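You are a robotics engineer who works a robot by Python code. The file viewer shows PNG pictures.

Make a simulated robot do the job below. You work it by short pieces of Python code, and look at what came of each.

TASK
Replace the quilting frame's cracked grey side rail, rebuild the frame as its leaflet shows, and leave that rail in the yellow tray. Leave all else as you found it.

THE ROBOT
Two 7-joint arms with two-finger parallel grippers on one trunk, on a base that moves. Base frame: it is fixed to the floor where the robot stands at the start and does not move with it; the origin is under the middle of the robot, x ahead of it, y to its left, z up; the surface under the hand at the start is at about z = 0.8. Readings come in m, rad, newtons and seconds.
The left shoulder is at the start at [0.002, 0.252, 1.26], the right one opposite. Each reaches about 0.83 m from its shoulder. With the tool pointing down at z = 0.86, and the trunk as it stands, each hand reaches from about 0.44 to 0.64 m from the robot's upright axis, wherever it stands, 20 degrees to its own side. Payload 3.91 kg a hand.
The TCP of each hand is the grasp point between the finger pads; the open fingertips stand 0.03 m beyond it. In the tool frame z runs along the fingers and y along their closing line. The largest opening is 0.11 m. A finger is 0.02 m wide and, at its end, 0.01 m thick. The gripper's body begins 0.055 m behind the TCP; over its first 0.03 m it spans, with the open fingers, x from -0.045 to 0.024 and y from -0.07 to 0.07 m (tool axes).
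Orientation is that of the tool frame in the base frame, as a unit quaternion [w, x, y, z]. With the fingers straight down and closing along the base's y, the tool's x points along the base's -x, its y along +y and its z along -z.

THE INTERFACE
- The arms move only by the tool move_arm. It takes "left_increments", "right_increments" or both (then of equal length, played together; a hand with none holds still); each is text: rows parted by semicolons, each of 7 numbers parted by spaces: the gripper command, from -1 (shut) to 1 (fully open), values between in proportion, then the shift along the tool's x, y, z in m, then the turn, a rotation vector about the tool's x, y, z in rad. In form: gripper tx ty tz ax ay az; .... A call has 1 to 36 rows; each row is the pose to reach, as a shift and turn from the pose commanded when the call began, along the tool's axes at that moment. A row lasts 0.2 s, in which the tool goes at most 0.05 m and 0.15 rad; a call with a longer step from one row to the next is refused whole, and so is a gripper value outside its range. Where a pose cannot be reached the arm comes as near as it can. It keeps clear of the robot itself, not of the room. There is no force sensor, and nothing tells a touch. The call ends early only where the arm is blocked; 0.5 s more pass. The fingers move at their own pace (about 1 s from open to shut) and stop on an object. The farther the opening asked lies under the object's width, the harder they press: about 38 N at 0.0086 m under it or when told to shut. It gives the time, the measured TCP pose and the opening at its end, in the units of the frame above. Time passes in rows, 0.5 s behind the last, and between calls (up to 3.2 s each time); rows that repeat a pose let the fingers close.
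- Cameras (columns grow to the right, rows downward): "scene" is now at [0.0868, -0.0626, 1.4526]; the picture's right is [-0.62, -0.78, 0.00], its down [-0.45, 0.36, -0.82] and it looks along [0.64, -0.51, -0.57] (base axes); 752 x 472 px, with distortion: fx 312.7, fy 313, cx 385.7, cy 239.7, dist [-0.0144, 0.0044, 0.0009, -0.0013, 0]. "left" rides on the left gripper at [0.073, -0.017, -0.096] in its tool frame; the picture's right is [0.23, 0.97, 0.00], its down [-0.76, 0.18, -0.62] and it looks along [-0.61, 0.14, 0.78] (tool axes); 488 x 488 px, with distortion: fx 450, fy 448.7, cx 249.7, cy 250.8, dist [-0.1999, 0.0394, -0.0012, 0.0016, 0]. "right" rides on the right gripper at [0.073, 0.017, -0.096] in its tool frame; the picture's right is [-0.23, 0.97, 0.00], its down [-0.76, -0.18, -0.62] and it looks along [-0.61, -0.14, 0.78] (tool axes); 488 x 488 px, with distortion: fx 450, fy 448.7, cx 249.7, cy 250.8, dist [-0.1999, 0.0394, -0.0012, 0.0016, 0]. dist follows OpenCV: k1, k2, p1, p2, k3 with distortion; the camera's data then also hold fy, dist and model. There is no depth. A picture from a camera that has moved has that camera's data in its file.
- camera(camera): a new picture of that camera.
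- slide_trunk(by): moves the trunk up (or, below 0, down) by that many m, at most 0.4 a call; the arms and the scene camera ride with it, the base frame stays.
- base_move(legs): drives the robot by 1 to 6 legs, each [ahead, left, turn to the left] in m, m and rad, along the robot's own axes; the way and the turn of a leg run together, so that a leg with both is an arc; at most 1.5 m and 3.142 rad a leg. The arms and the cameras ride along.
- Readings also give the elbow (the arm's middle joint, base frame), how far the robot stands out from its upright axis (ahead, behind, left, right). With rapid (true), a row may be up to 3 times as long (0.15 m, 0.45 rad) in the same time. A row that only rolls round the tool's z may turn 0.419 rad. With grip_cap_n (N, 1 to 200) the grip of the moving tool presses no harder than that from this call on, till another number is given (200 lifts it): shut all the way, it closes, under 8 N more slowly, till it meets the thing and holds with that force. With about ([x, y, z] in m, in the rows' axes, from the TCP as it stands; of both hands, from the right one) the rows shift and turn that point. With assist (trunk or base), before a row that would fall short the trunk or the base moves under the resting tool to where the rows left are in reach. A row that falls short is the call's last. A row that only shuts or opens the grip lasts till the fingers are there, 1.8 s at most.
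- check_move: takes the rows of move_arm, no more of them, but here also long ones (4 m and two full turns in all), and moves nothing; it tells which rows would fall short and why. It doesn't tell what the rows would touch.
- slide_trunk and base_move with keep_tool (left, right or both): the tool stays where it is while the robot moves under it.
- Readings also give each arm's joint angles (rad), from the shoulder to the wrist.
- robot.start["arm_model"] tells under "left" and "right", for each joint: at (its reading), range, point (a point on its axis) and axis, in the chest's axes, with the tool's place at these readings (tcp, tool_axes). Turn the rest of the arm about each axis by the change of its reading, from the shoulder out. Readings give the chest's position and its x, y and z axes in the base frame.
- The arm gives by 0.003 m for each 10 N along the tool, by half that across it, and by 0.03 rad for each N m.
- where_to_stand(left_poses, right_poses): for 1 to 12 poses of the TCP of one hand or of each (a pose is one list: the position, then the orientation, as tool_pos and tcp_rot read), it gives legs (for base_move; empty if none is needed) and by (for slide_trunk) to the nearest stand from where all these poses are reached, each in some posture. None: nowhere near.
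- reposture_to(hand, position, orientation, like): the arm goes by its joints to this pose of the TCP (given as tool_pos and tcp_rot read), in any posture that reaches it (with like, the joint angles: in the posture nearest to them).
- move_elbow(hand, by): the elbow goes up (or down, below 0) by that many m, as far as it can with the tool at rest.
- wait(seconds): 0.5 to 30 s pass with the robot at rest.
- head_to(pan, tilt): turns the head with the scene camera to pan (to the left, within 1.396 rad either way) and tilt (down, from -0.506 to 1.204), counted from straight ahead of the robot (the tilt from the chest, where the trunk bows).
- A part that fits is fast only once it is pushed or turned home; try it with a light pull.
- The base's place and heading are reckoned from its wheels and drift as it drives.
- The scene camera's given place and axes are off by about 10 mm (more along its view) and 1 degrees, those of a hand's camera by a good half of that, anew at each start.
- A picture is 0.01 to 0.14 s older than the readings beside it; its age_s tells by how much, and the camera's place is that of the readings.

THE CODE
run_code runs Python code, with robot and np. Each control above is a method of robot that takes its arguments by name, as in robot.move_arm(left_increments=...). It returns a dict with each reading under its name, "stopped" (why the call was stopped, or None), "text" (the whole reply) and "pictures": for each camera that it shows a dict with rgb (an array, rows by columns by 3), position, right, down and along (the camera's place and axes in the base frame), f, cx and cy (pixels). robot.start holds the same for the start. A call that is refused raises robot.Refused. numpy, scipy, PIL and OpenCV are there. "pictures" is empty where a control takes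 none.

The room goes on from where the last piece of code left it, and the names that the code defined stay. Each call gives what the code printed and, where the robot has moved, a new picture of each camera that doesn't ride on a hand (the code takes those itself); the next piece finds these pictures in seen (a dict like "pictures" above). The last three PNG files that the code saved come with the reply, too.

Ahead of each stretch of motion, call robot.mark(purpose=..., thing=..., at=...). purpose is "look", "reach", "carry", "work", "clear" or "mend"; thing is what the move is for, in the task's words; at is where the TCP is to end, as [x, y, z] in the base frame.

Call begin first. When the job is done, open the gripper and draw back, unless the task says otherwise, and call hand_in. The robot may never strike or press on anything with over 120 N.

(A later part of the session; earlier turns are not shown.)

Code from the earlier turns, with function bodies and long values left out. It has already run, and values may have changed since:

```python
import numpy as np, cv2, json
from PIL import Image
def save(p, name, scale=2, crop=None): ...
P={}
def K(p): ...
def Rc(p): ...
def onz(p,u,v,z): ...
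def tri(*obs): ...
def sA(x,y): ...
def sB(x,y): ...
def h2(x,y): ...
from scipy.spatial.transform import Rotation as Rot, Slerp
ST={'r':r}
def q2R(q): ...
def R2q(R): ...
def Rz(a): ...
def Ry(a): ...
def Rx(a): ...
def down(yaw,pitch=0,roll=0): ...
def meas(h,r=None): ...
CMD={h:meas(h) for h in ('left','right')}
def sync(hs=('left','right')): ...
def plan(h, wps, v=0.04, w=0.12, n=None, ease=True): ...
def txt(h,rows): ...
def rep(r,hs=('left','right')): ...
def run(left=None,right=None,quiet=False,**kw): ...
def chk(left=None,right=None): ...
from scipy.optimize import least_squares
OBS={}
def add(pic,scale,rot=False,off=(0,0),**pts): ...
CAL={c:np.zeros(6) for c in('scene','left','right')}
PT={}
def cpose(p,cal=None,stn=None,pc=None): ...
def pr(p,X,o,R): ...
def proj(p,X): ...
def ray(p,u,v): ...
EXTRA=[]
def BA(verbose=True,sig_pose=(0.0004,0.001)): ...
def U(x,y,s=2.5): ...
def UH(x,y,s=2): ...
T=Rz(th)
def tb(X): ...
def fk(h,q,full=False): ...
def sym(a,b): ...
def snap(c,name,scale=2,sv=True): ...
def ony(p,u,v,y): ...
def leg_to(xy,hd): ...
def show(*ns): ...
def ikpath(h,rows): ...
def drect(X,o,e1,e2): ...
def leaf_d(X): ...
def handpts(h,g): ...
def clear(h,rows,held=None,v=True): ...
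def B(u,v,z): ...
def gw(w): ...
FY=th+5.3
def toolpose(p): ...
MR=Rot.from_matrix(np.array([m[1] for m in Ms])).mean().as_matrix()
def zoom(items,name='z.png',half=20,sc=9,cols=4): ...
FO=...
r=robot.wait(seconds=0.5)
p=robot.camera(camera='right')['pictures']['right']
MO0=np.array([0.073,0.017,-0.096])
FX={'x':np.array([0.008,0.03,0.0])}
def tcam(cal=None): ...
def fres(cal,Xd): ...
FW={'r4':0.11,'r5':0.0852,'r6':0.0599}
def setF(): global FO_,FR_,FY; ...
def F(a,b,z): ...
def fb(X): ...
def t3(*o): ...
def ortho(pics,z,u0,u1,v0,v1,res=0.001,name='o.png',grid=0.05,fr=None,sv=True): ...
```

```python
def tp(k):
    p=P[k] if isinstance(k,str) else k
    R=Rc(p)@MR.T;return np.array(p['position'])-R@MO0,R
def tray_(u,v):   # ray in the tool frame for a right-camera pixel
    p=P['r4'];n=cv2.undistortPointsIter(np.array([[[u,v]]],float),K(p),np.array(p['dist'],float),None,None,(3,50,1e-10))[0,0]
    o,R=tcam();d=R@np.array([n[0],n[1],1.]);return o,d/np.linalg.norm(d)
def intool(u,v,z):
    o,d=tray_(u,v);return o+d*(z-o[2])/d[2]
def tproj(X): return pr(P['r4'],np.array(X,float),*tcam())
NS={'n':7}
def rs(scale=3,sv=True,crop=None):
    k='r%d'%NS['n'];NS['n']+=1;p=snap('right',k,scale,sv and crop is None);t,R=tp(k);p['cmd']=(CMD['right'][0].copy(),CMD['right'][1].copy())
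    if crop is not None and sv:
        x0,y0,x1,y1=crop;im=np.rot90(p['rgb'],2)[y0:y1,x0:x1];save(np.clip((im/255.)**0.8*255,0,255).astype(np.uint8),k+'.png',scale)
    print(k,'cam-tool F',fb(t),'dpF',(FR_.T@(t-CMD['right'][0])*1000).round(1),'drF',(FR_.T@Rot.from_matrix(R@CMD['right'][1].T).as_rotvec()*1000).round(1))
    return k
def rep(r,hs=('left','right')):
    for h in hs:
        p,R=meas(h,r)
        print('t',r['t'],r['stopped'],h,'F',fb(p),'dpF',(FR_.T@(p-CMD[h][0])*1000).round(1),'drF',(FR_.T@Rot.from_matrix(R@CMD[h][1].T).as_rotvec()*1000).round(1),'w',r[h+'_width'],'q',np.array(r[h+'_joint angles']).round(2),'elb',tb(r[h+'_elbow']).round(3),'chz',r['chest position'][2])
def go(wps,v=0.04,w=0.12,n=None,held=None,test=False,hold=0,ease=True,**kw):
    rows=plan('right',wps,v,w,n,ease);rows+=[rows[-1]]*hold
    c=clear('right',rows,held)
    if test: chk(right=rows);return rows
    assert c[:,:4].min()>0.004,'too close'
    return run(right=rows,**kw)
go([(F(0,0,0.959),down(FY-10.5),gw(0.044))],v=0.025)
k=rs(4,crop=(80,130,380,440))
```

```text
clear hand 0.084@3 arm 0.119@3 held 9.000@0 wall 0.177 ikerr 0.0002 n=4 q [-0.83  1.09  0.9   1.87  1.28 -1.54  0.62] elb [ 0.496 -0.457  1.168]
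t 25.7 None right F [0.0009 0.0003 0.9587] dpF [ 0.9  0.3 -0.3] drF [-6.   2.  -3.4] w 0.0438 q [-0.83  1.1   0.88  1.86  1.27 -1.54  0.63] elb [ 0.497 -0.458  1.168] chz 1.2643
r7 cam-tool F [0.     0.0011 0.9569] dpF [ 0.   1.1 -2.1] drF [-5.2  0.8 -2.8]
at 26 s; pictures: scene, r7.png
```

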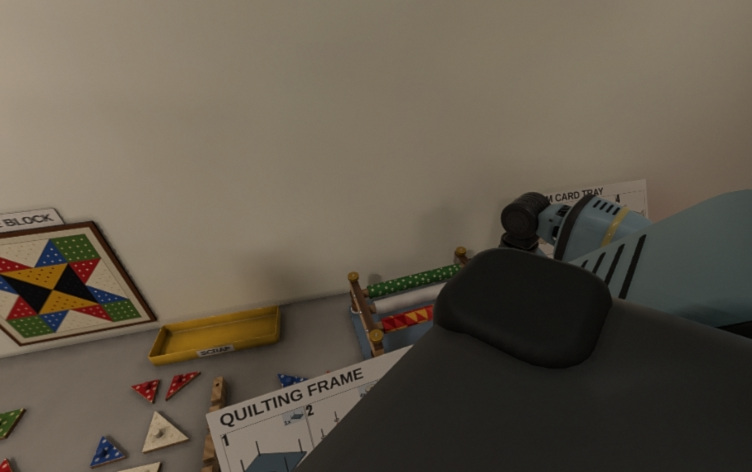

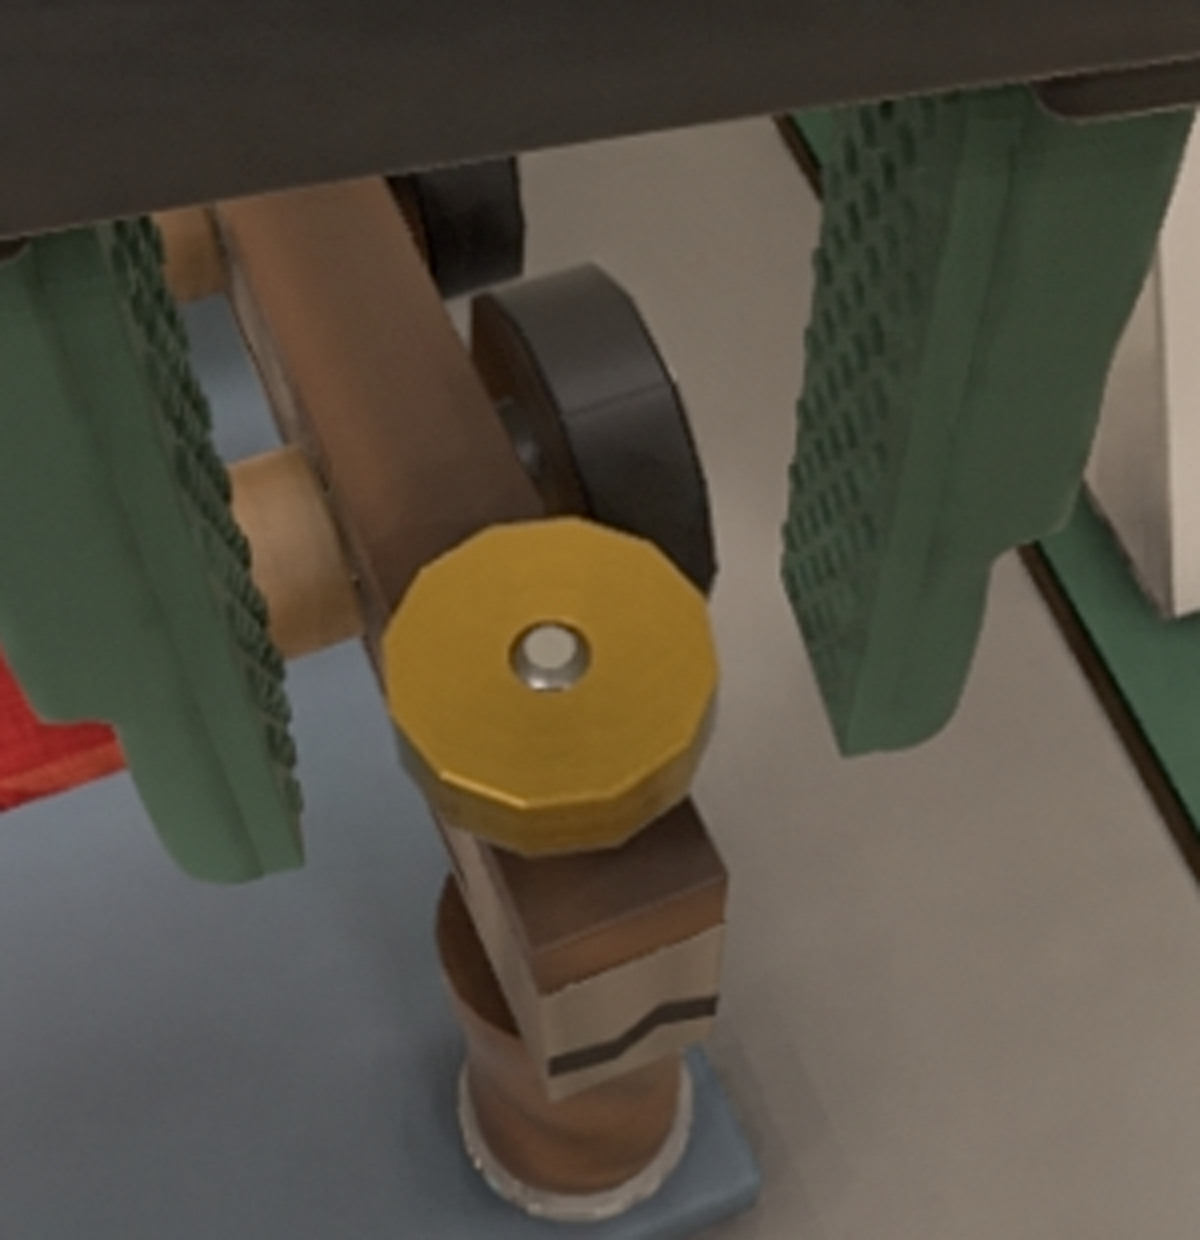

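```python
def addc(pic,scale,off,**pts):
    for n,(x,y) in pts.items(): OBS.setdefault(n,{})[pic]=UC(x,y,scale,off)
def UC(x,y,scale,off): return (487-((x+.5)/scale-.5+off[0]),487-((y+.5)/scale-.5+off[1]))
addc('r7',4,(80,130),kNR=(549,648),cRt=(727,873),cLt=(533,950),cRb=(725,922),cLb=(541,994),rRb=(714,1032),rLb=(551,1100),kv1=(527,806),kv2=(617,792),kv3=(485,524),kv4=(574,517),kb1=(532,857),kb2=(618,845),ccBL=(1173,617),bNR=(756,1196))
addc('r6',7,(150,260),kNR=(545,725),cRt=(738,1036),cLt=(466,1094),cRb=(735,1086),cLb=(478,1140),rRb=(727,1196),rLb=(494,1248),kv1=(471,938),kv2=(598,938),kv3=(497,538),kv4=(610,540),kb1=(478,982),kb2=(598,982))
FW['r7']=0.044
def to3(x,y,scale,off): return (((x+.5)/scale-.5+off[0]+.5)*3-.5,((y+.5)/scale-.5+off[1]+.5)*3-.5)
FO+=[('r7',-1,-1,to3(782,573,4,(80,130))),('r7',1,-1,to3(843,757,4,(80,130))),('r7',1,1,to3(303,866,4,(80,130)))]
BA(sig_pose=(0.0006,0.001));print(fres(CAL,None).round(1),FX['last'])
for n in 'kNR kFR kNL kFL cRt cLt cRb cLb rRb rLb kv1 kv2 kv3 kv4 kb1 kb2 bNR'.split(): print(n,fb(PT[n]),(BA.sd[n]*1e3).round(1))
def dodeca(x): 
    a=np.radians(x[3]+30*np.arange(12));return np.stack([x[0]+x[4]*np.cos(a),x[1]+x[4]*np.sin(a),x[2]+0*a],1)
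V=np.array([UC(x,y,4,(80,130)) for x,y in [(485,524),(574,517),(652,540),(705,596),(720,671),(693,743),(617,792),(527,806),(444,778),(391,719),(384,638),(418,569)]])
for Rk in (0.0138,0.014,0.0142):
    def f(x):
        uv=tproj(dodeca(np.r_[x,Rk]));return (uv[np.linalg.norm(uv[None]-V[:,None],axis=2).argmin(1)]-V).ravel()
    s=least_squares(f,[0,0,0.02,15],x_scale=[.001,.001,.001,1]);print(Rk,s.x,np.std(s.fun))
```

```text
scene [ -0.9   7.8   1.5  13.1 -12.9  26. ] +- [1.3 1.9 1.5 2.1 1.9 1.7]
left [-2.5  1.   0.9 -1.5 15.2 -5.4] +- [1.5 1.8 2.2 2.6 2.5 2.1]
right [-6.7  4.  -8.1 -4.1  3.  -2.5] +- [0.3 0.6 1.  2.  1.9 1.3]
{0: array([ 0.0006, -0.002 ,  0.0083])}
l1 rms 0.31 [ 0.  -0.  -0.  -0.1 -0.1  0.1] []
l2 rms 0.26 [-0.4  0.1  0.2  0.1  0.3  0.1] []
l4 rms 0.20 [ 0.2  0.1 -0.3  0.2  0.1 -0. ] []
left rms 0.35 [ 0.2  0.   0.1  0.  -0.3  0.1] []
r2 rms 0.37 [-0.7  0.3 -0.2  0.3  0.7  0.3] []
r3 rms 0.35 [-0.2 -0.2 -0.2 -0.2  0.5 -0.2] []
r4 rms 0.27 [ 0.4  0.2 -0.4  0.3  0.1  0.2] []
r5 rms 0.32 [-0.2  0.7  0.2  0.5 -0.1 -0.2] []
r6 rms 0.26 [-0.2 -0.5 -0.5  0.2  0.   0.4] []
r7 rms 0.27 [-0.  -0.4  0.7 -0.8  0.2 -0.3] []
right rms 0.59 [ 1.  -0.4  0.5 -0.4 -1.2 -0.2] [('pN2', [0.2, 2.1])]
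s1 rms 0.30 [ 0.  -0.   0.2  0.2 -0.5 -0.1] []
s2 rms 0.44 [ 0.3  0.2 -0.2  0.  -0.1  0.5] [('b3', [-1.9, -0.4])]
s4 rms 0.38 [-0.2 -0.1 -0.1 -0.3  0.4  0.3] []
scene rms 0.40 [-0.2  0.   0.   0.6 -0.1 -0.8] []
[ 1.  -1.3 -0.6  0.6  1.3  1.   0.9 -0.5 -0.2 -0.2 -1.   0.1  0.8 -1.3  0.7 -0.   3.1  0.2  2.6 -0.7 -2.8 -0.8 -3.6  0.3 -1.9  1.6 -2.6  1.   2.3
 -0.2 -0.2  0.4] [0.0098 0.0298 0.0015]
kNR [ 0.0018 -0.      0.9351] [0.8 0.6 1.8]
kFR [ 0.1923 -0.0006  0.9348] [2.4 1.4 2.7]
kNL [0.0014 0.3005 0.9371] [2.1 0.8 3.5]
kFL [0.1899 0.2999 0.9381] [3.6 0.9 3.3]
cRt [-0.016  -0.0087  0.9189] [1.  0.8 3. ]
cLt [-0.0157  0.0092  0.9184] [1.2 0.6 3.5]
cRb [-0.0168 -0.0087  0.9101] [1.1 0.9 3.3]
cLb [-0.0162  0.009   0.909 ] [1.3 0.7 3.9]
rRb [-0.0171 -0.0089  0.8815] [1.2 1.  4.4]
rLb [-0.0161  0.009   0.8784] [1.5 0.8 5.3]
kv1 [-0.0112  0.0073  0.9357] [1.1 0.6 2.8]
kv2 [-0.0122 -0.0001  0.934 ] [1.1 0.7 2.7]
kv3 [0.0156 0.0003 0.9352] [1.3 0.7 2.4]
kv4 [ 0.0141 -0.0073  0.934 ] [1.2 0.8 2.4]
kb1 [-0.0106  0.0071  0.9251] [1.2 0.7 3.1]
kb2 [-0.0116 -0.0004  0.923 ] [1.1 0.7 3. ]
bNR [-0.0182 -0.0191  0.8041] [0.7 0.7 1.9]
0.0138 [ 0.0008  0.0001  0.0193 18.8208] 0.4924350483238439
0.014 [-0.0003 -0.      0.0211 18.8208] 0.4924350483234993
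0.0142 [-0.0014 -0.0002  0.0229 18.8208] 0.4924350483088769
at 26 s; pictures: none, as the robot has not moved
```

```python
robot.mark(purpose="work", thing="near right brass knob", at=F(0,0,0.963).tolist())
p0=CMD['right'][0].copy();Rk=down(FY-14.3)
run(right=[(p0,Rk,gw(0.036)),(p0,Rk,-1),(p0,Rk,-1)])
kA=rs(3,crop=(80,130,380,440))
go([(p0+[0,0,0.004],None,None)],n=2)
kB=rs(3,crop=(80,130,380,440))
```

```text
t 26.7 None right F [ 0.0007 -0.0003  0.9591] dpF [ 0.7 -0.3  0.1] drF [ 0.   0.  -0.6] w 0.0265 q [-0.82  1.09  0.87  1.86  1.27 -1.54  0.69] elb [ 0.496 -0.454  1.168] chz 1.2643
r8 cam-tool F [0.0001 0.0003 0.9587] dpF [ 0.1  0.3 -0.3] drF [-0.3 -0.4  0.4]
clear hand 0.079@0 arm 0.120@0 held 9.000@0 wall 0.177 ikerr 0.0000 n=2 q [-0.82  1.09  0.88  1.86  1.27 -1.55  0.68] elb [ 0.496 -0.456  1.167]
t 27.4 None right F [-0.0002 -0.0007  0.9604] dpF [-0.2 -0.7 -2.6] drF [-1.9  4.1 -0.6] w 0.0265 q [-0.82  1.1   0.88  1.86  1.27 -1.55  0.69] elb [ 0.496 -0.454  1.168] chz 1.2619
r9 cam-tool F [-0.0002  0.0011  0.9601] dpF [-0.2  1.1 -2.9] drF [ 0.6 -0.2 -0.8]
at 27 s; pictures: scene, r8.png, r9.png
```

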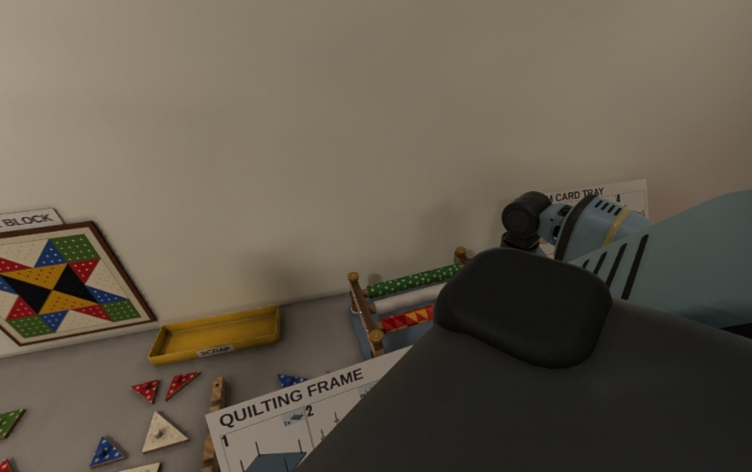

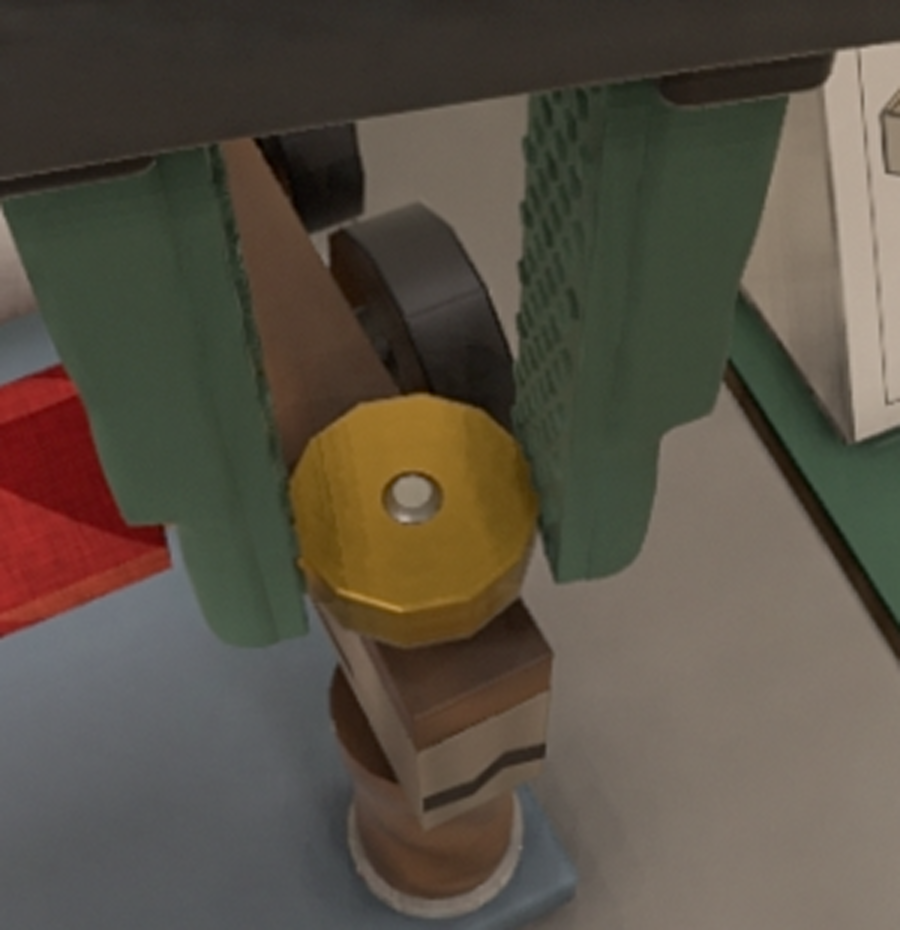

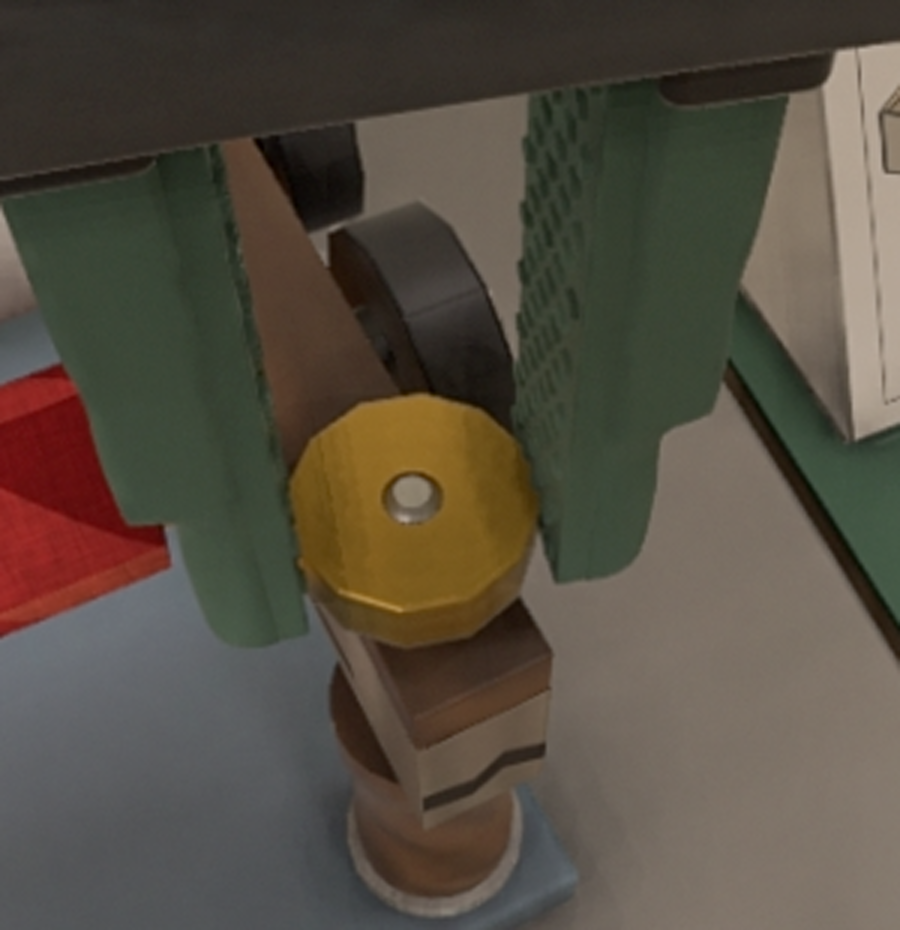

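```python
go([(p0+[0,0,0.008],None,None)],n=2)
kB=rs(3,crop=(80,130,380,440))
```

```text
clear hand 0.080@0 arm 0.121@0 held 9.000@0 wall 0.177 ikerr 0.0001 n=2 q [-0.82  1.09  0.91  1.87  1.28 -1.57  0.69] elb [ 0.496 -0.456  1.165]
t 28.1 None right F [0.0013 0.0009 0.9629] dpF [ 1.3  0.9 -4.1] drF [-2.   0.1 -4.6] w 0.0259 q [-0.82  1.1   0.88  1.87  1.27 -1.56  0.7 ] elb [ 0.496 -0.455  1.168] chz 1.2619
r10 cam-tool F [0.001  0.0021 0.9625] dpF [ 1.   2.1 -4.5] drF [-1.6  0.8 -2.8]
at 28 s; pictures: scene, r10.png
```

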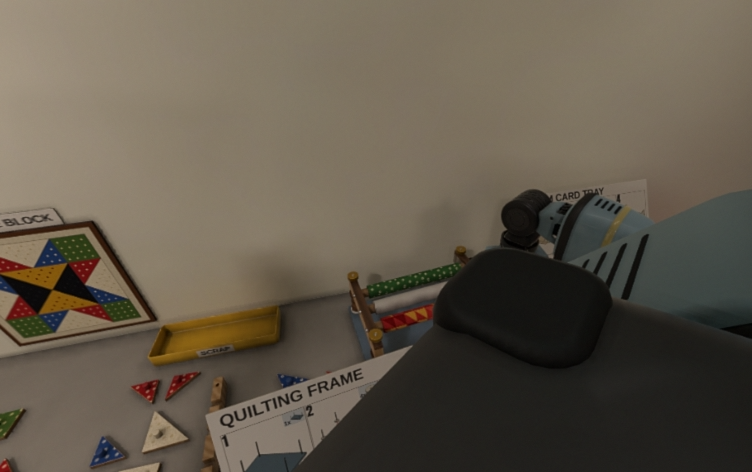

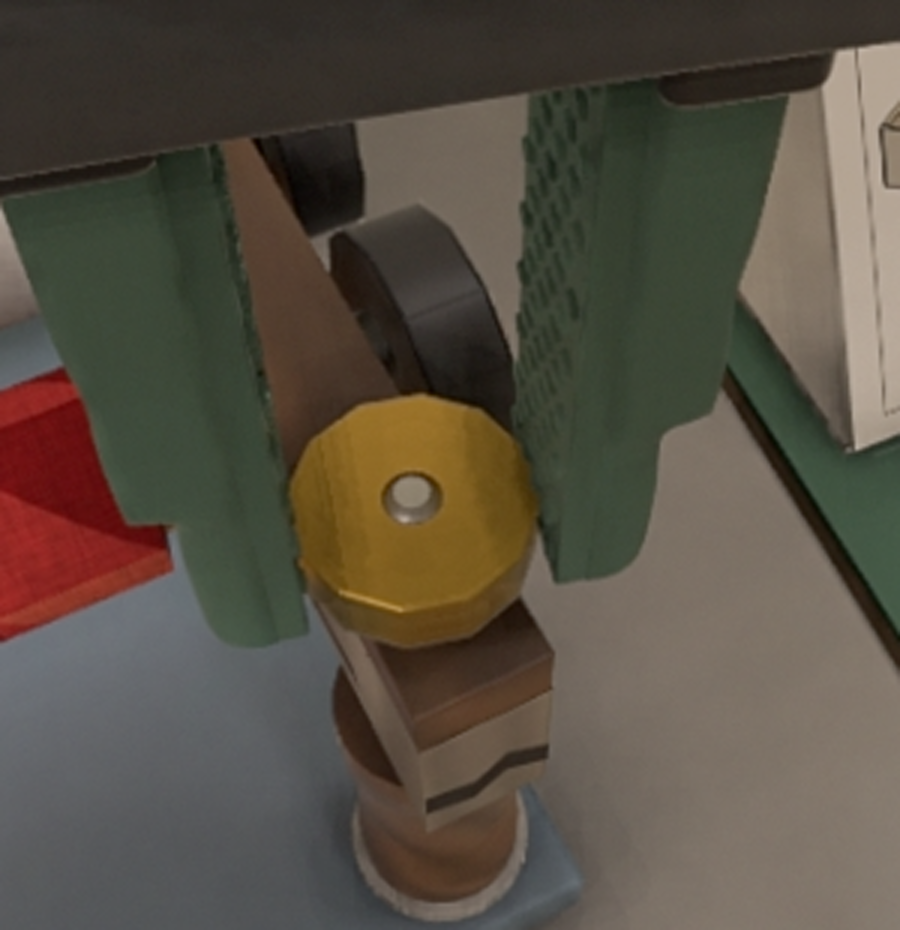

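```python
rows=plan('right',[(p0+[0,0,0.001],None,None)],n=2)
for a in (5,15,30,45,60): rows.append((p0+[0,0,0.0015],down(FY-14.3+a),-1))
clear('right',rows);run(right=rows)
kB=rs(3,crop=(40,110,440,488))
```

```text
clear hand 0.079@1 arm 0.119@1 held 9.000@0 wall 0.159 ikerr 0.0002 n=7 q [-0.91  1.12  0.93  1.86  1.31 -1.5  -0.35] elb [ 0.499 -0.459  1.181]
t 30.0 None right F [ 0.0007 -0.0002  0.9589] dpF [ 0.7 -0.2 -1.6] drF [-9.   4.3 -4.9] w 0.0253 q [-0.8   1.09  0.88  1.87  1.27 -1.56 -0.35] elb [ 0.496 -0.455  1.164] chz 1.2608
r11 cam-tool F [0.0013 0.0006 0.96  ] dpF [ 1.3  0.6 -0.5] drF [-5.6  5.6 -4.5]
at 30 s; pictures: scene, r11.png
```

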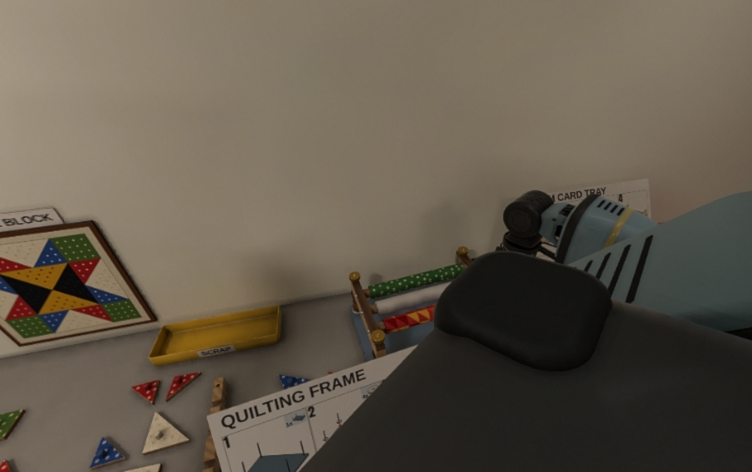

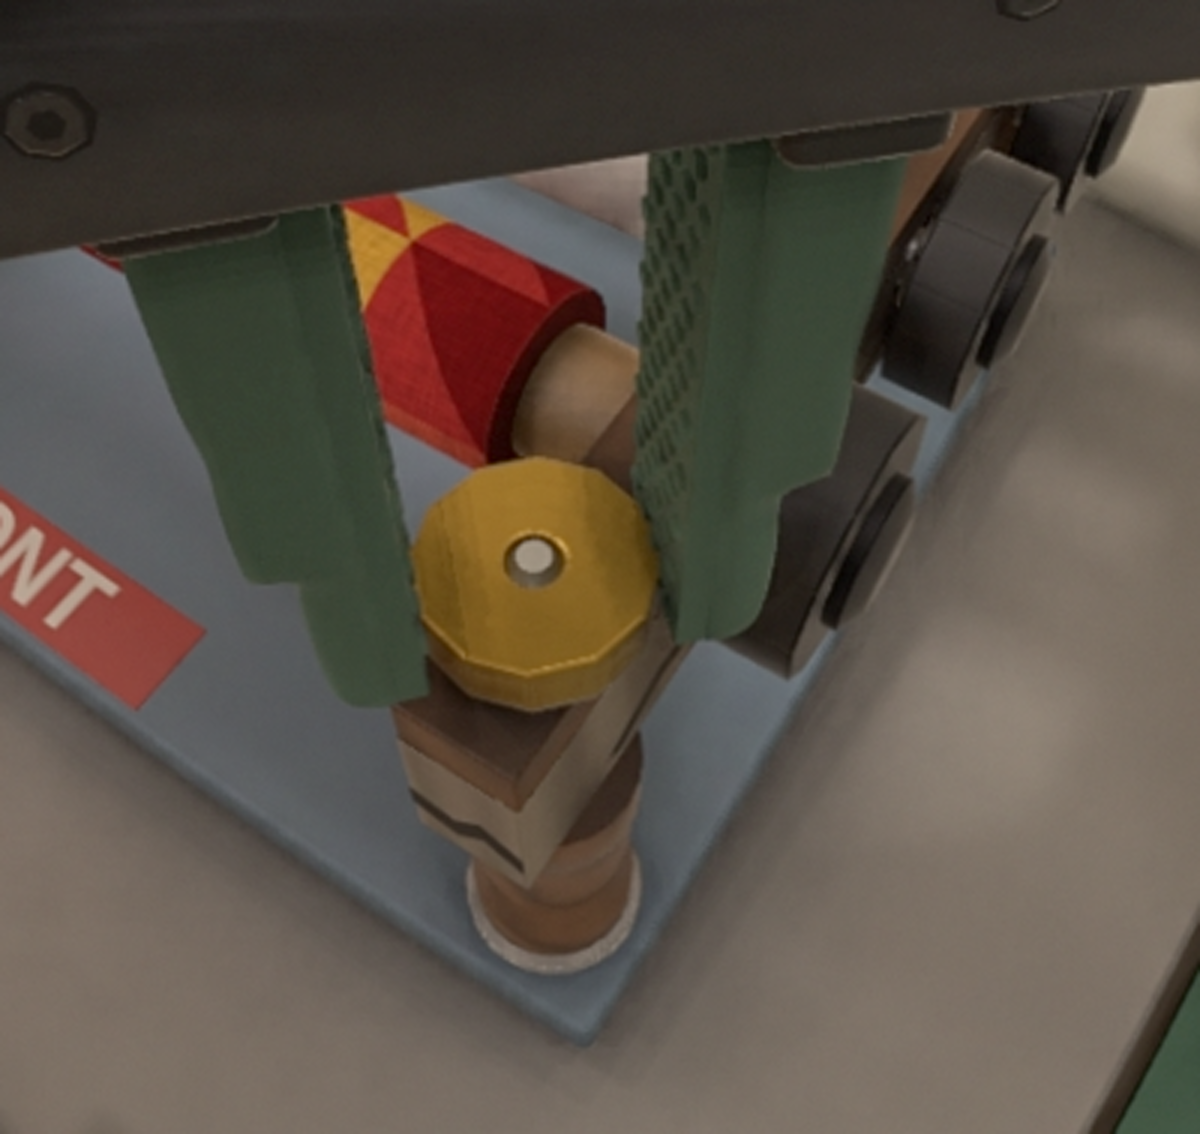

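```python
rows=[(p0+[0,0,0.002],down(FY-14.3+a),-1) for a in (72,92,114,136,158,174,180)]
clear('right',rows);run(right=rows)
kB=rs(3,crop=(40,110,440,488))
c=UC(412,497,3,(80,130))
zoom([(k,c) for k in('r8','r10','r11','r12')],half=16,sc=11)
```

```text
clear hand 0.104@1 arm 0.120@0 held 9.000@0 wall 0.132 ikerr 0.0002 n=7 q [-0.98  1.15  0.97  1.87  1.34 -1.46 -2.43] elb [ 0.501 -0.462  1.192]
t 31.7 None right F [ 0.0005 -0.0003  0.9592] dpF [ 0.5 -0.3 -1.8] drF [-4.1 -3.9 -0.6] w 0.0253 q [-0.85  1.11  0.89  1.86  1.28 -1.53 -2.44] elb [ 0.494 -0.458  1.172] chz 1.2636
r12 cam-tool F [0.001  0.0019 0.9591] dpF [ 1.   1.9 -1.9] drF [-3.  -1.   0.3]
at 32 s; pictures: scene, r12.png, z.png
```

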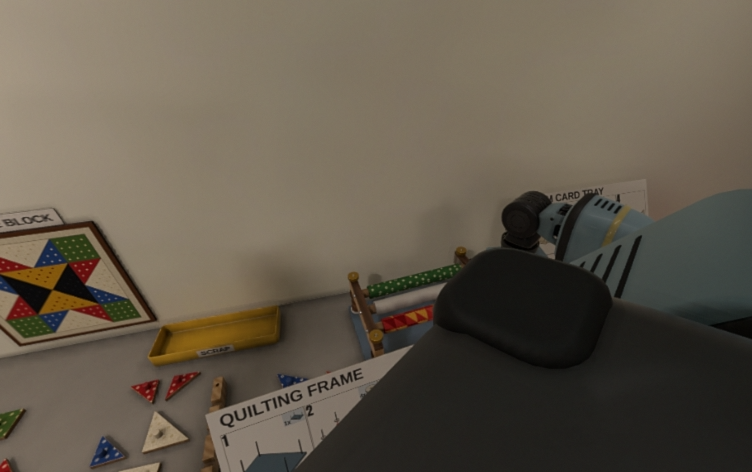

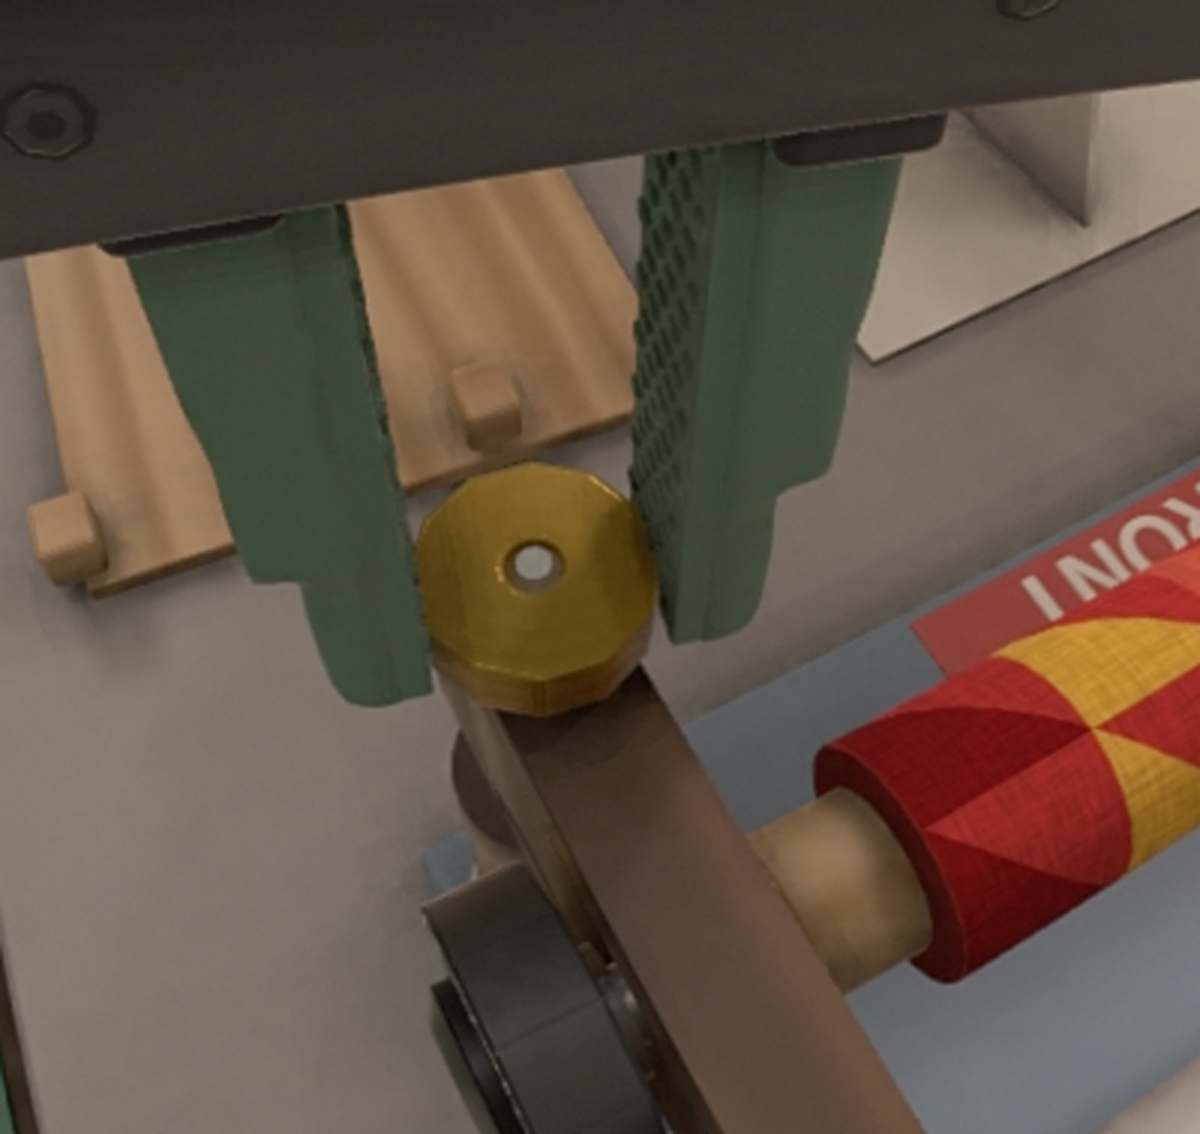

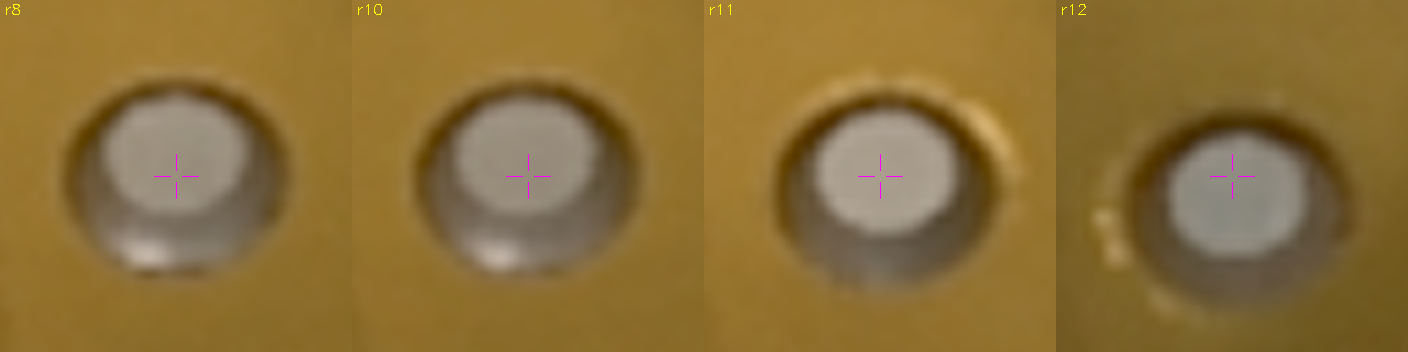

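```python
rows=[(p0+[0,0,0.002],down(FY-14.3+a),-1) for a in (187,195)]
run(right=rows)
kB=rs(3,crop=(40,110,440,488))
zoom([(k,c) for k in('r8','r11','r12','r13')],half=55,sc=4,cols=4)
```

```text
t 32.4 None right F [ 0.0004 -0.0003  0.9593] dpF [ 0.4 -0.3 -1.7] drF [ 0.2 -2.   2.8] w 0.0253 q [-0.86  1.11  0.9   1.86  1.29 -1.52 -2.71] elb [ 0.495 -0.458  1.172] chz 1.2636
r13 cam-tool F [-0.0003 -0.0001  0.9605] dpF [-0.3 -0.1 -0.5] drF [-2.3 -2.8  1.4]
at 32 s; pictures: scene, r13.png, z.png
```

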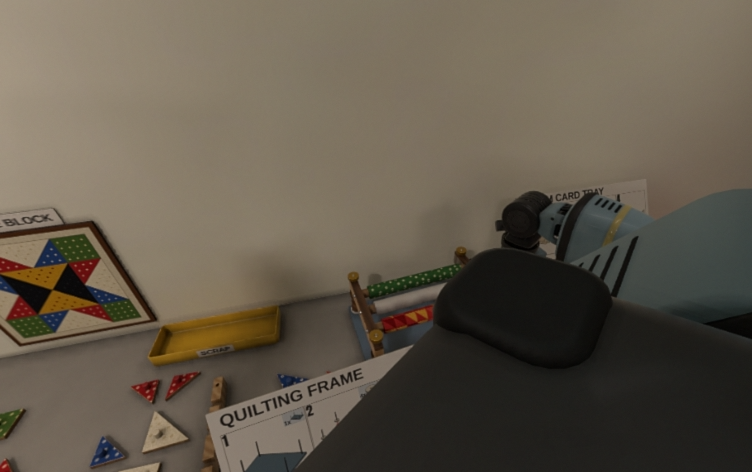

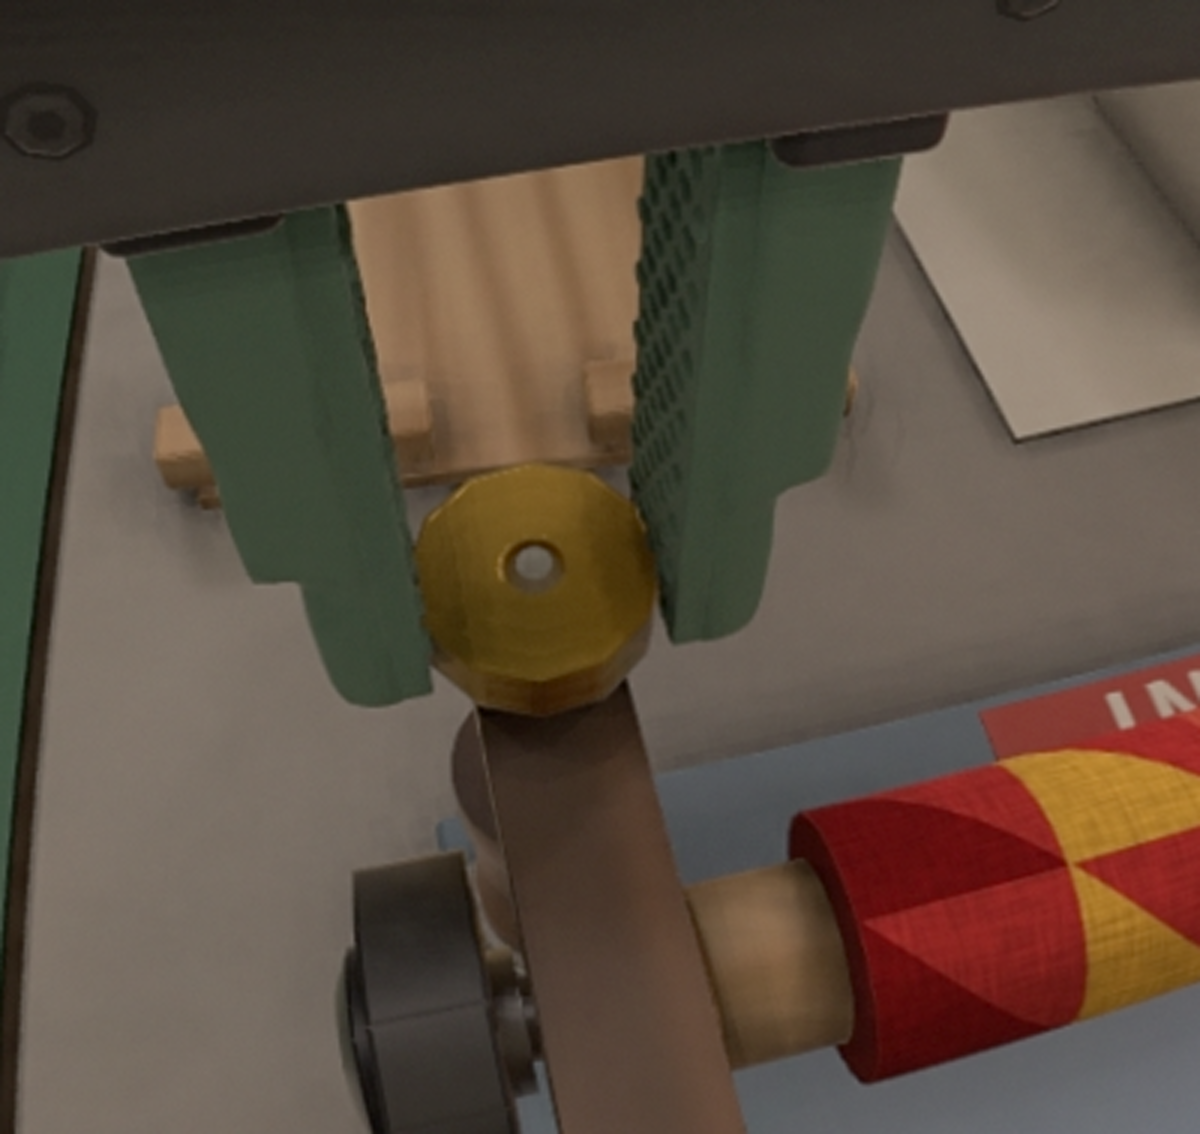

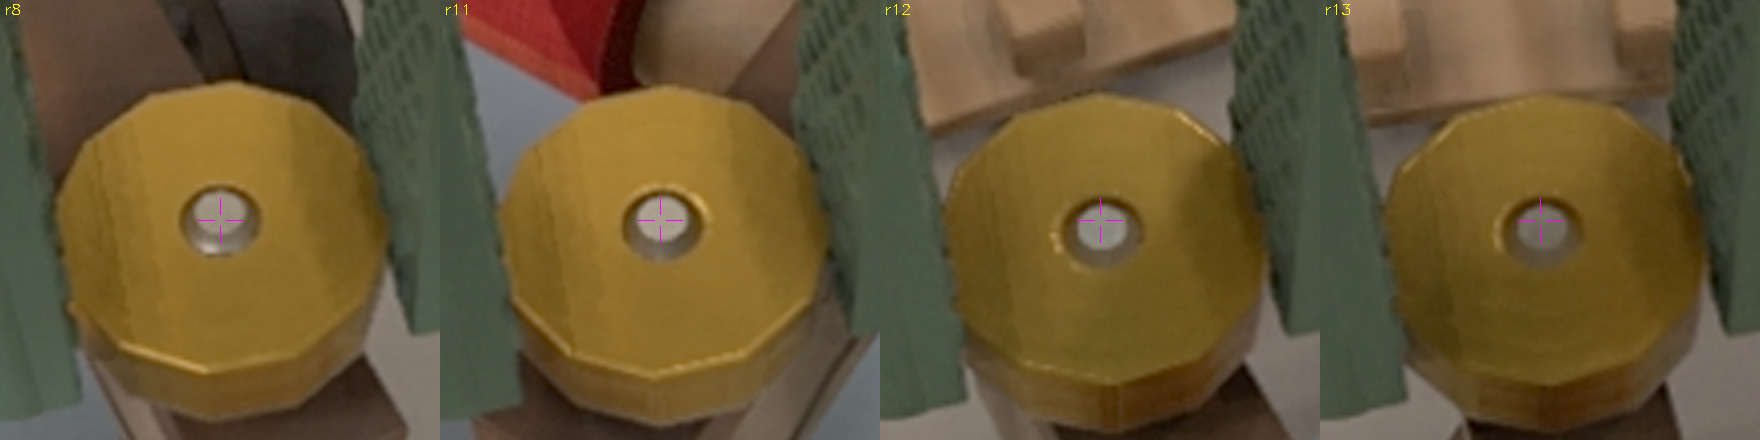

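```python
from scipy.ndimage import map_coordinates, gaussian_filter
def fitcirc(k,chan,r0,x0,z,span=0.0007,sign=1,fixr=False,angs=None,it=4):
    # circle in a plane z of the tool frame; edge = max radial gradient of chan*sign
    im=gaussian_filter(chan(P[k]['rgb'].astype(float)),0.5);x=np.array([x0[0],x0[1],r0]);angs=np.radians(np.arange(0,360,6)) if angs is None else np.radians(angs)
    for _ in range(it):
        rr=x[2]+np.linspace(-span,span,41);X=np.stack([x[0]+np.outer(np.cos(angs),rr),x[1]+np.outer(np.sin(angs),rr),np.full((len(angs),41),z)],-1)
        uv=tproj(X.reshape(-1,3));pf=map_coordinates(im,[uv[:,1],uv[:,0]],order=3).reshape(len(angs),41);g=sign*np.gradient(pf,axis=1);j=g.argmax(1);wt=np.clip(g.max(1),0,None);wt=np.minimum(wt/np.median(wt),1)
        E=X[np.arange(len(angs)),j,:2]
        s=least_squares(lambda y:wt*(np.linalg.norm(E-y[:2],axis=1)-(r0 if fixr else y[2]))*1e3,x,loss='soft_l1',f_scale=0.06);x=s.x
    return x,np.std(s.fun)
yel=lambda a:(a[...,0]+a[...,1])/2-a[...,2]
blu=lambda a:a[...,2]
for k,ang in (('r7',0),('r8',0),('r9',0),('r10',0),('r11',60),('r12',180),('r13',195)):
    g={'r7':UC(550,656,4,(80,130)),'r11':UC(534,560,3,(40,110)),'r12':UC(534,566,3,(40,110)),'r13':UC(534,566,3,(40,110))}.get(k,c)
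    x0=intool(*g,0.021);h,e=fitcirc(k,lambda a:yel(a)/(a.sum(2)+30),0.003,x0,0.021,0.0009,1)
    h2_,e3=fitcirc(k,lambda a:a[...,0],0.0032,h,0.021,0.0005,1)
    t_,e2=fitcirc(k,blu,0.002,h[:2]+[-0.0007,0],0.021,0.0006,-1)
    print(k,ang,(h*1e3).round(2),(h2_*1e3).round(2),(t_*1e3).round(2),((t_-h2_)[:2]*1e3).round(2),round(e,3),round(e3,3),round(e2,3))
```

```text
r7 0 [-0.    0.11  2.94] [-0.2   0.09  3.39] [-0.98 -0.07  2.04] [-0.77 -0.16] 0.116 0.051 0.053
r8 0 [0.74 0.27 2.93] [0.54 0.25 3.39] [-0.24  0.11  2.04] [-0.78 -0.14] 0.095 0.04 0.052
r9 0 [0.75 0.28 2.93] [0.56 0.24 3.38] [-0.22  0.12  2.02] [-0.78 -0.12] 0.094 0.037 0.047
r10 0 [0.76 0.34 2.91] [0.56 0.28 3.37] [-0.2   0.18  2.03] [-0.77 -0.1 ] 0.091 0.034 0.043
r11 60 [1.21 0.26 2.83] [1.01 0.17 3.34] [0.38 0.03 2.05] [-0.63 -0.14] 0.217 0.038 0.029
r12 180 [1.91 0.16 2.82] [1.67 0.28 3.41] [1.2  0.21 2.03] [-0.47 -0.07] 0.256 0.042 0.036
r13 195 [2.12 0.3  2.86] [1.62 0.29 3.36] [1.22 0.2  2.02] [-0.4  -0.09] 0.295 0.03 0.031
at 32 s; pictures: none, as the robot has not moved
```

```python
def spin(y0,y1,p,g,dz=0,step=23.0):
    n=int(np.ceil(abs(y1-y0)/step+0.9));wt=np.ones(n);wt[0]=0.55;wt[-1]=0.55;s=np.cumsum(wt)/wt.sum()
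    return [(np.array(p)+[0,0,dz*f],down(y0+(y1-y0)*f),g) for f in s]
def hole(k,z=0.021,guess=None):
    a=P[k]['rgb'].astype(float)
    if guess is None:
        m=((yel(a)/(a.sum(2)+30)>0.22)&(a[...,1]>0.6*a[...,0])).astype(np.uint8);m=cv2.morphologyEx(m,cv2.MORPH_OPEN,np.ones((3,3)))
        cs,hi=cv2.findContours(m,cv2.RETR_CCOMP,cv2.CHAIN_APPROX_NONE);c0=tproj([0,0,z])[0]
        cand=[cc[:,0].mean(0) for cc,h in zip(cs,hi[0]) if h[3]>=0 and 40<cv2.contourArea(cc)<600]
        guess=min(cand,key=lambda q:np.linalg.norm(q-c0))
    x0=intool(*guess,z);h,e=fitcirc(k,lambda a:yel(a)/(a.sum(2)+30),0.003,x0,z,0.0009,1)
    h,e=fitcirc(k,lambda a:a[...,0],0.0033,h,z,0.0005,1);return h,e
y=FY-14.3+195;pz=p0+[0,0,0.0005];go_=gw(0.037)
run(right=[(pz,down(y),go_)]);k=rs(sv=False);print(hole(k))
run(right=spin(y,FY,pz,go_));k=rs(sv=False);print(hole(k))
y2=y-300
rows=spin(FY,y2,pz,go_);clear('right',rows);run(right=rows);k=rs(3,crop=(40,110,440,488));print(hole(k))
```

```text
t 33.1 None right F [0.0007 0.0011 0.9598] dpF [0.7 1.1 0.3] drF [ 2.4 -3.8 -3.2] w 0.037 q [-0.86  1.11  0.9   1.86  1.29 -1.51 -2.7 ] elb [ 0.499 -0.459  1.175] chz 1.2636
r14 cam-tool F [-0.0004  0.0014  0.9599] dpF [-0.4  1.4  0.4] drF [-1.4 -1.6 -4.2]
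(array([0.0014, 0.0015, 0.0034]), np.float64(0.03604286969053038))
t 35.4 None right F [0.0006 0.0009 0.958 ] dpF [ 0.6  0.9 -1.5] drF [-2.2  1.8 -9. ] w 0.037 q [-0.52  0.96  0.79  1.86  1.12 -1.75  0.37] elb [ 0.491 -0.435  1.108] chz 1.2619
r15 cam-tool F [-0.0005  0.0008  0.958 ] dpF [-0.5  0.8 -1.5] drF [-0.4  2.6 -8.8]
(array([ 0.0005, -0.0009,  0.0033]), np.float64(0.08825234468723839))
clear hand 0.072@1 arm 0.079@5 held 9.000@0 wall 0.159 ikerr 0.0002 n=7 q [-0.21  0.75  0.8   1.86  0.86 -2.01  2.26] elb [ 0.493 -0.381  1.037]
t 37.3 None right F [0.0007 0.0013 0.9584] dpF [ 0.7  1.3 -1.1] drF [-1.2  1.6 -1.7] w 0.037 q [-0.53  0.96  0.79  1.86  1.12 -1.74  2.45] elb [ 0.49  -0.435  1.112] chz 1.2621
r16 cam-tool F [-0.0001  0.0008  0.9581] dpF [-0.1  0.8 -1.4] drF [-3.1  1.3 -0.5]
(array([0.0005, 0.0016, 0.0037]), np.float64(0.10526177554164441))
at 37 s; pictures: scene, r16.png
```

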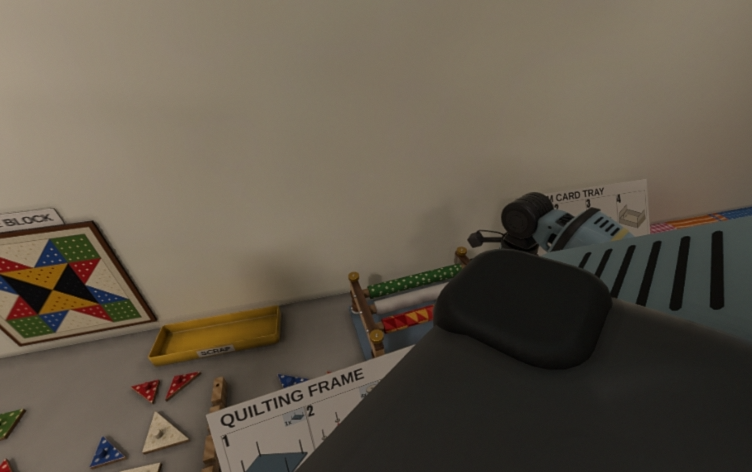

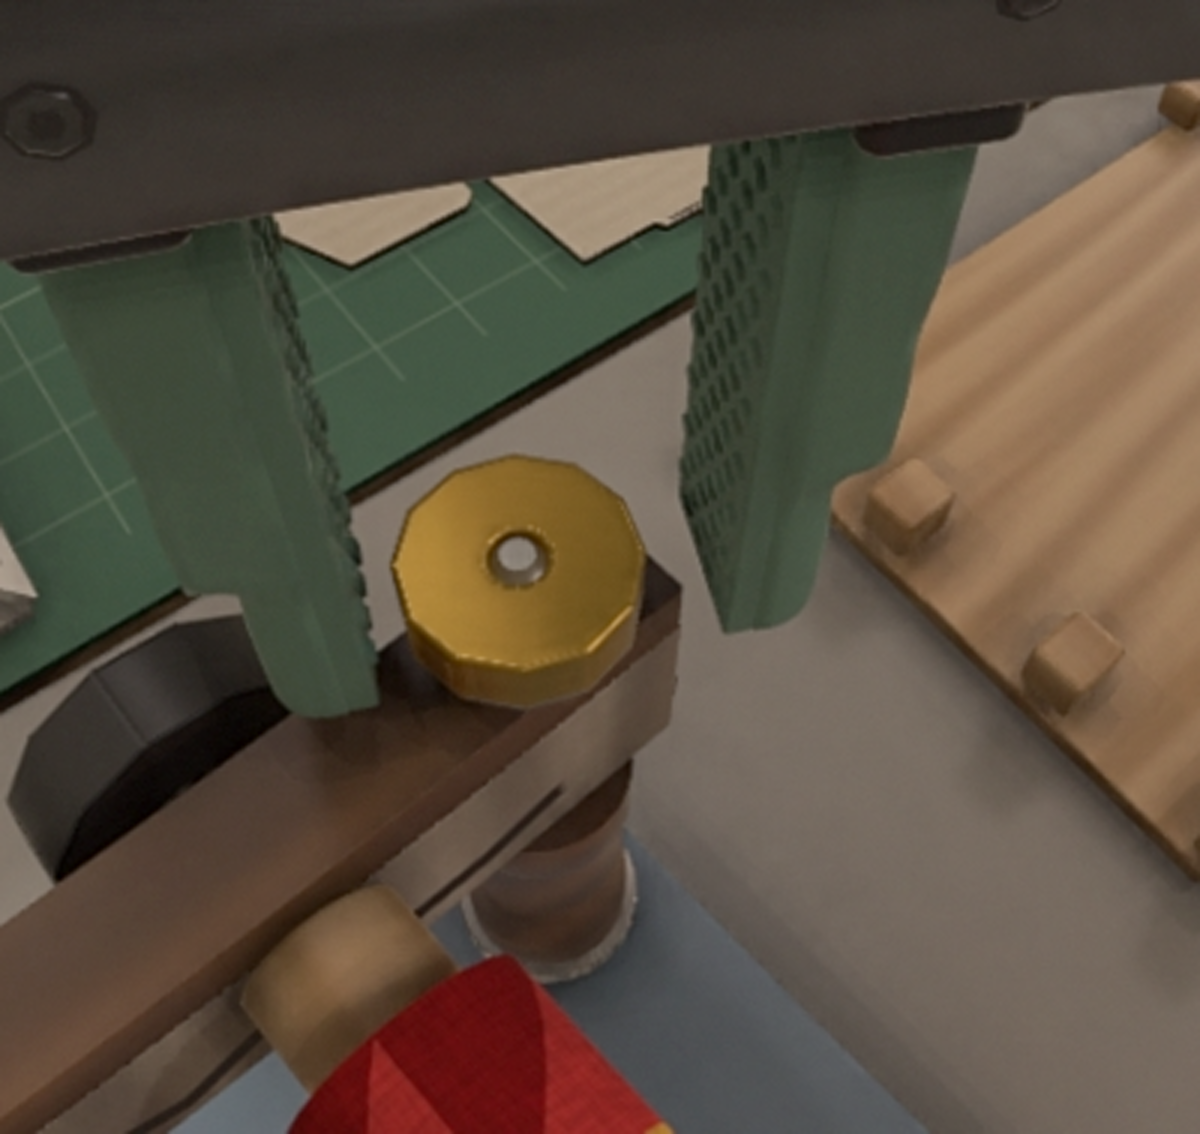

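```python
pz=pz+FR_@np.array([0.0004,-0.0011,0])
robot.mark(purpose="work", thing="near right brass knob", at=pz.tolist())
rows=[(pz,down(y2),-1)]+spin(y2,y2+300,pz+[0,0,0.002],-1,dz=0.002)
run(right=rows);k=rs(3,crop=(40,110,440,488))
def tipoff(k,z=0.021):
    h,e=hole(k,z);t_,e2=fitcirc(k,blu,0.002,h[:2]+[-0.0002,0],z,0.0006,-1);print(k,'hole',(h*1e3).round(2),'tip',(t_*1e3).round(2),'off',((t_-h)[:2]*1e3).round(2),round(e,3),round(e2,3))
tipoff('r14');tipoff(k)
zoom([(kk,c) for kk in('r8','r13','r14',k)],half=16,sc=11)
```

```text
Traceback (most recent call last):
  File "code33", line 5, in <module>
    run(right=rows);k=rs(3,crop=(40,110,440,488))
    ~~~^^^^^^^^^^^^
  File "code5", line 52, in run
    r=robot.move_arm(**a,**kw);ST['r']=r
Refused: row 2 steps farther than a row can; nothing moved
at 37 s; pictures: scene
```

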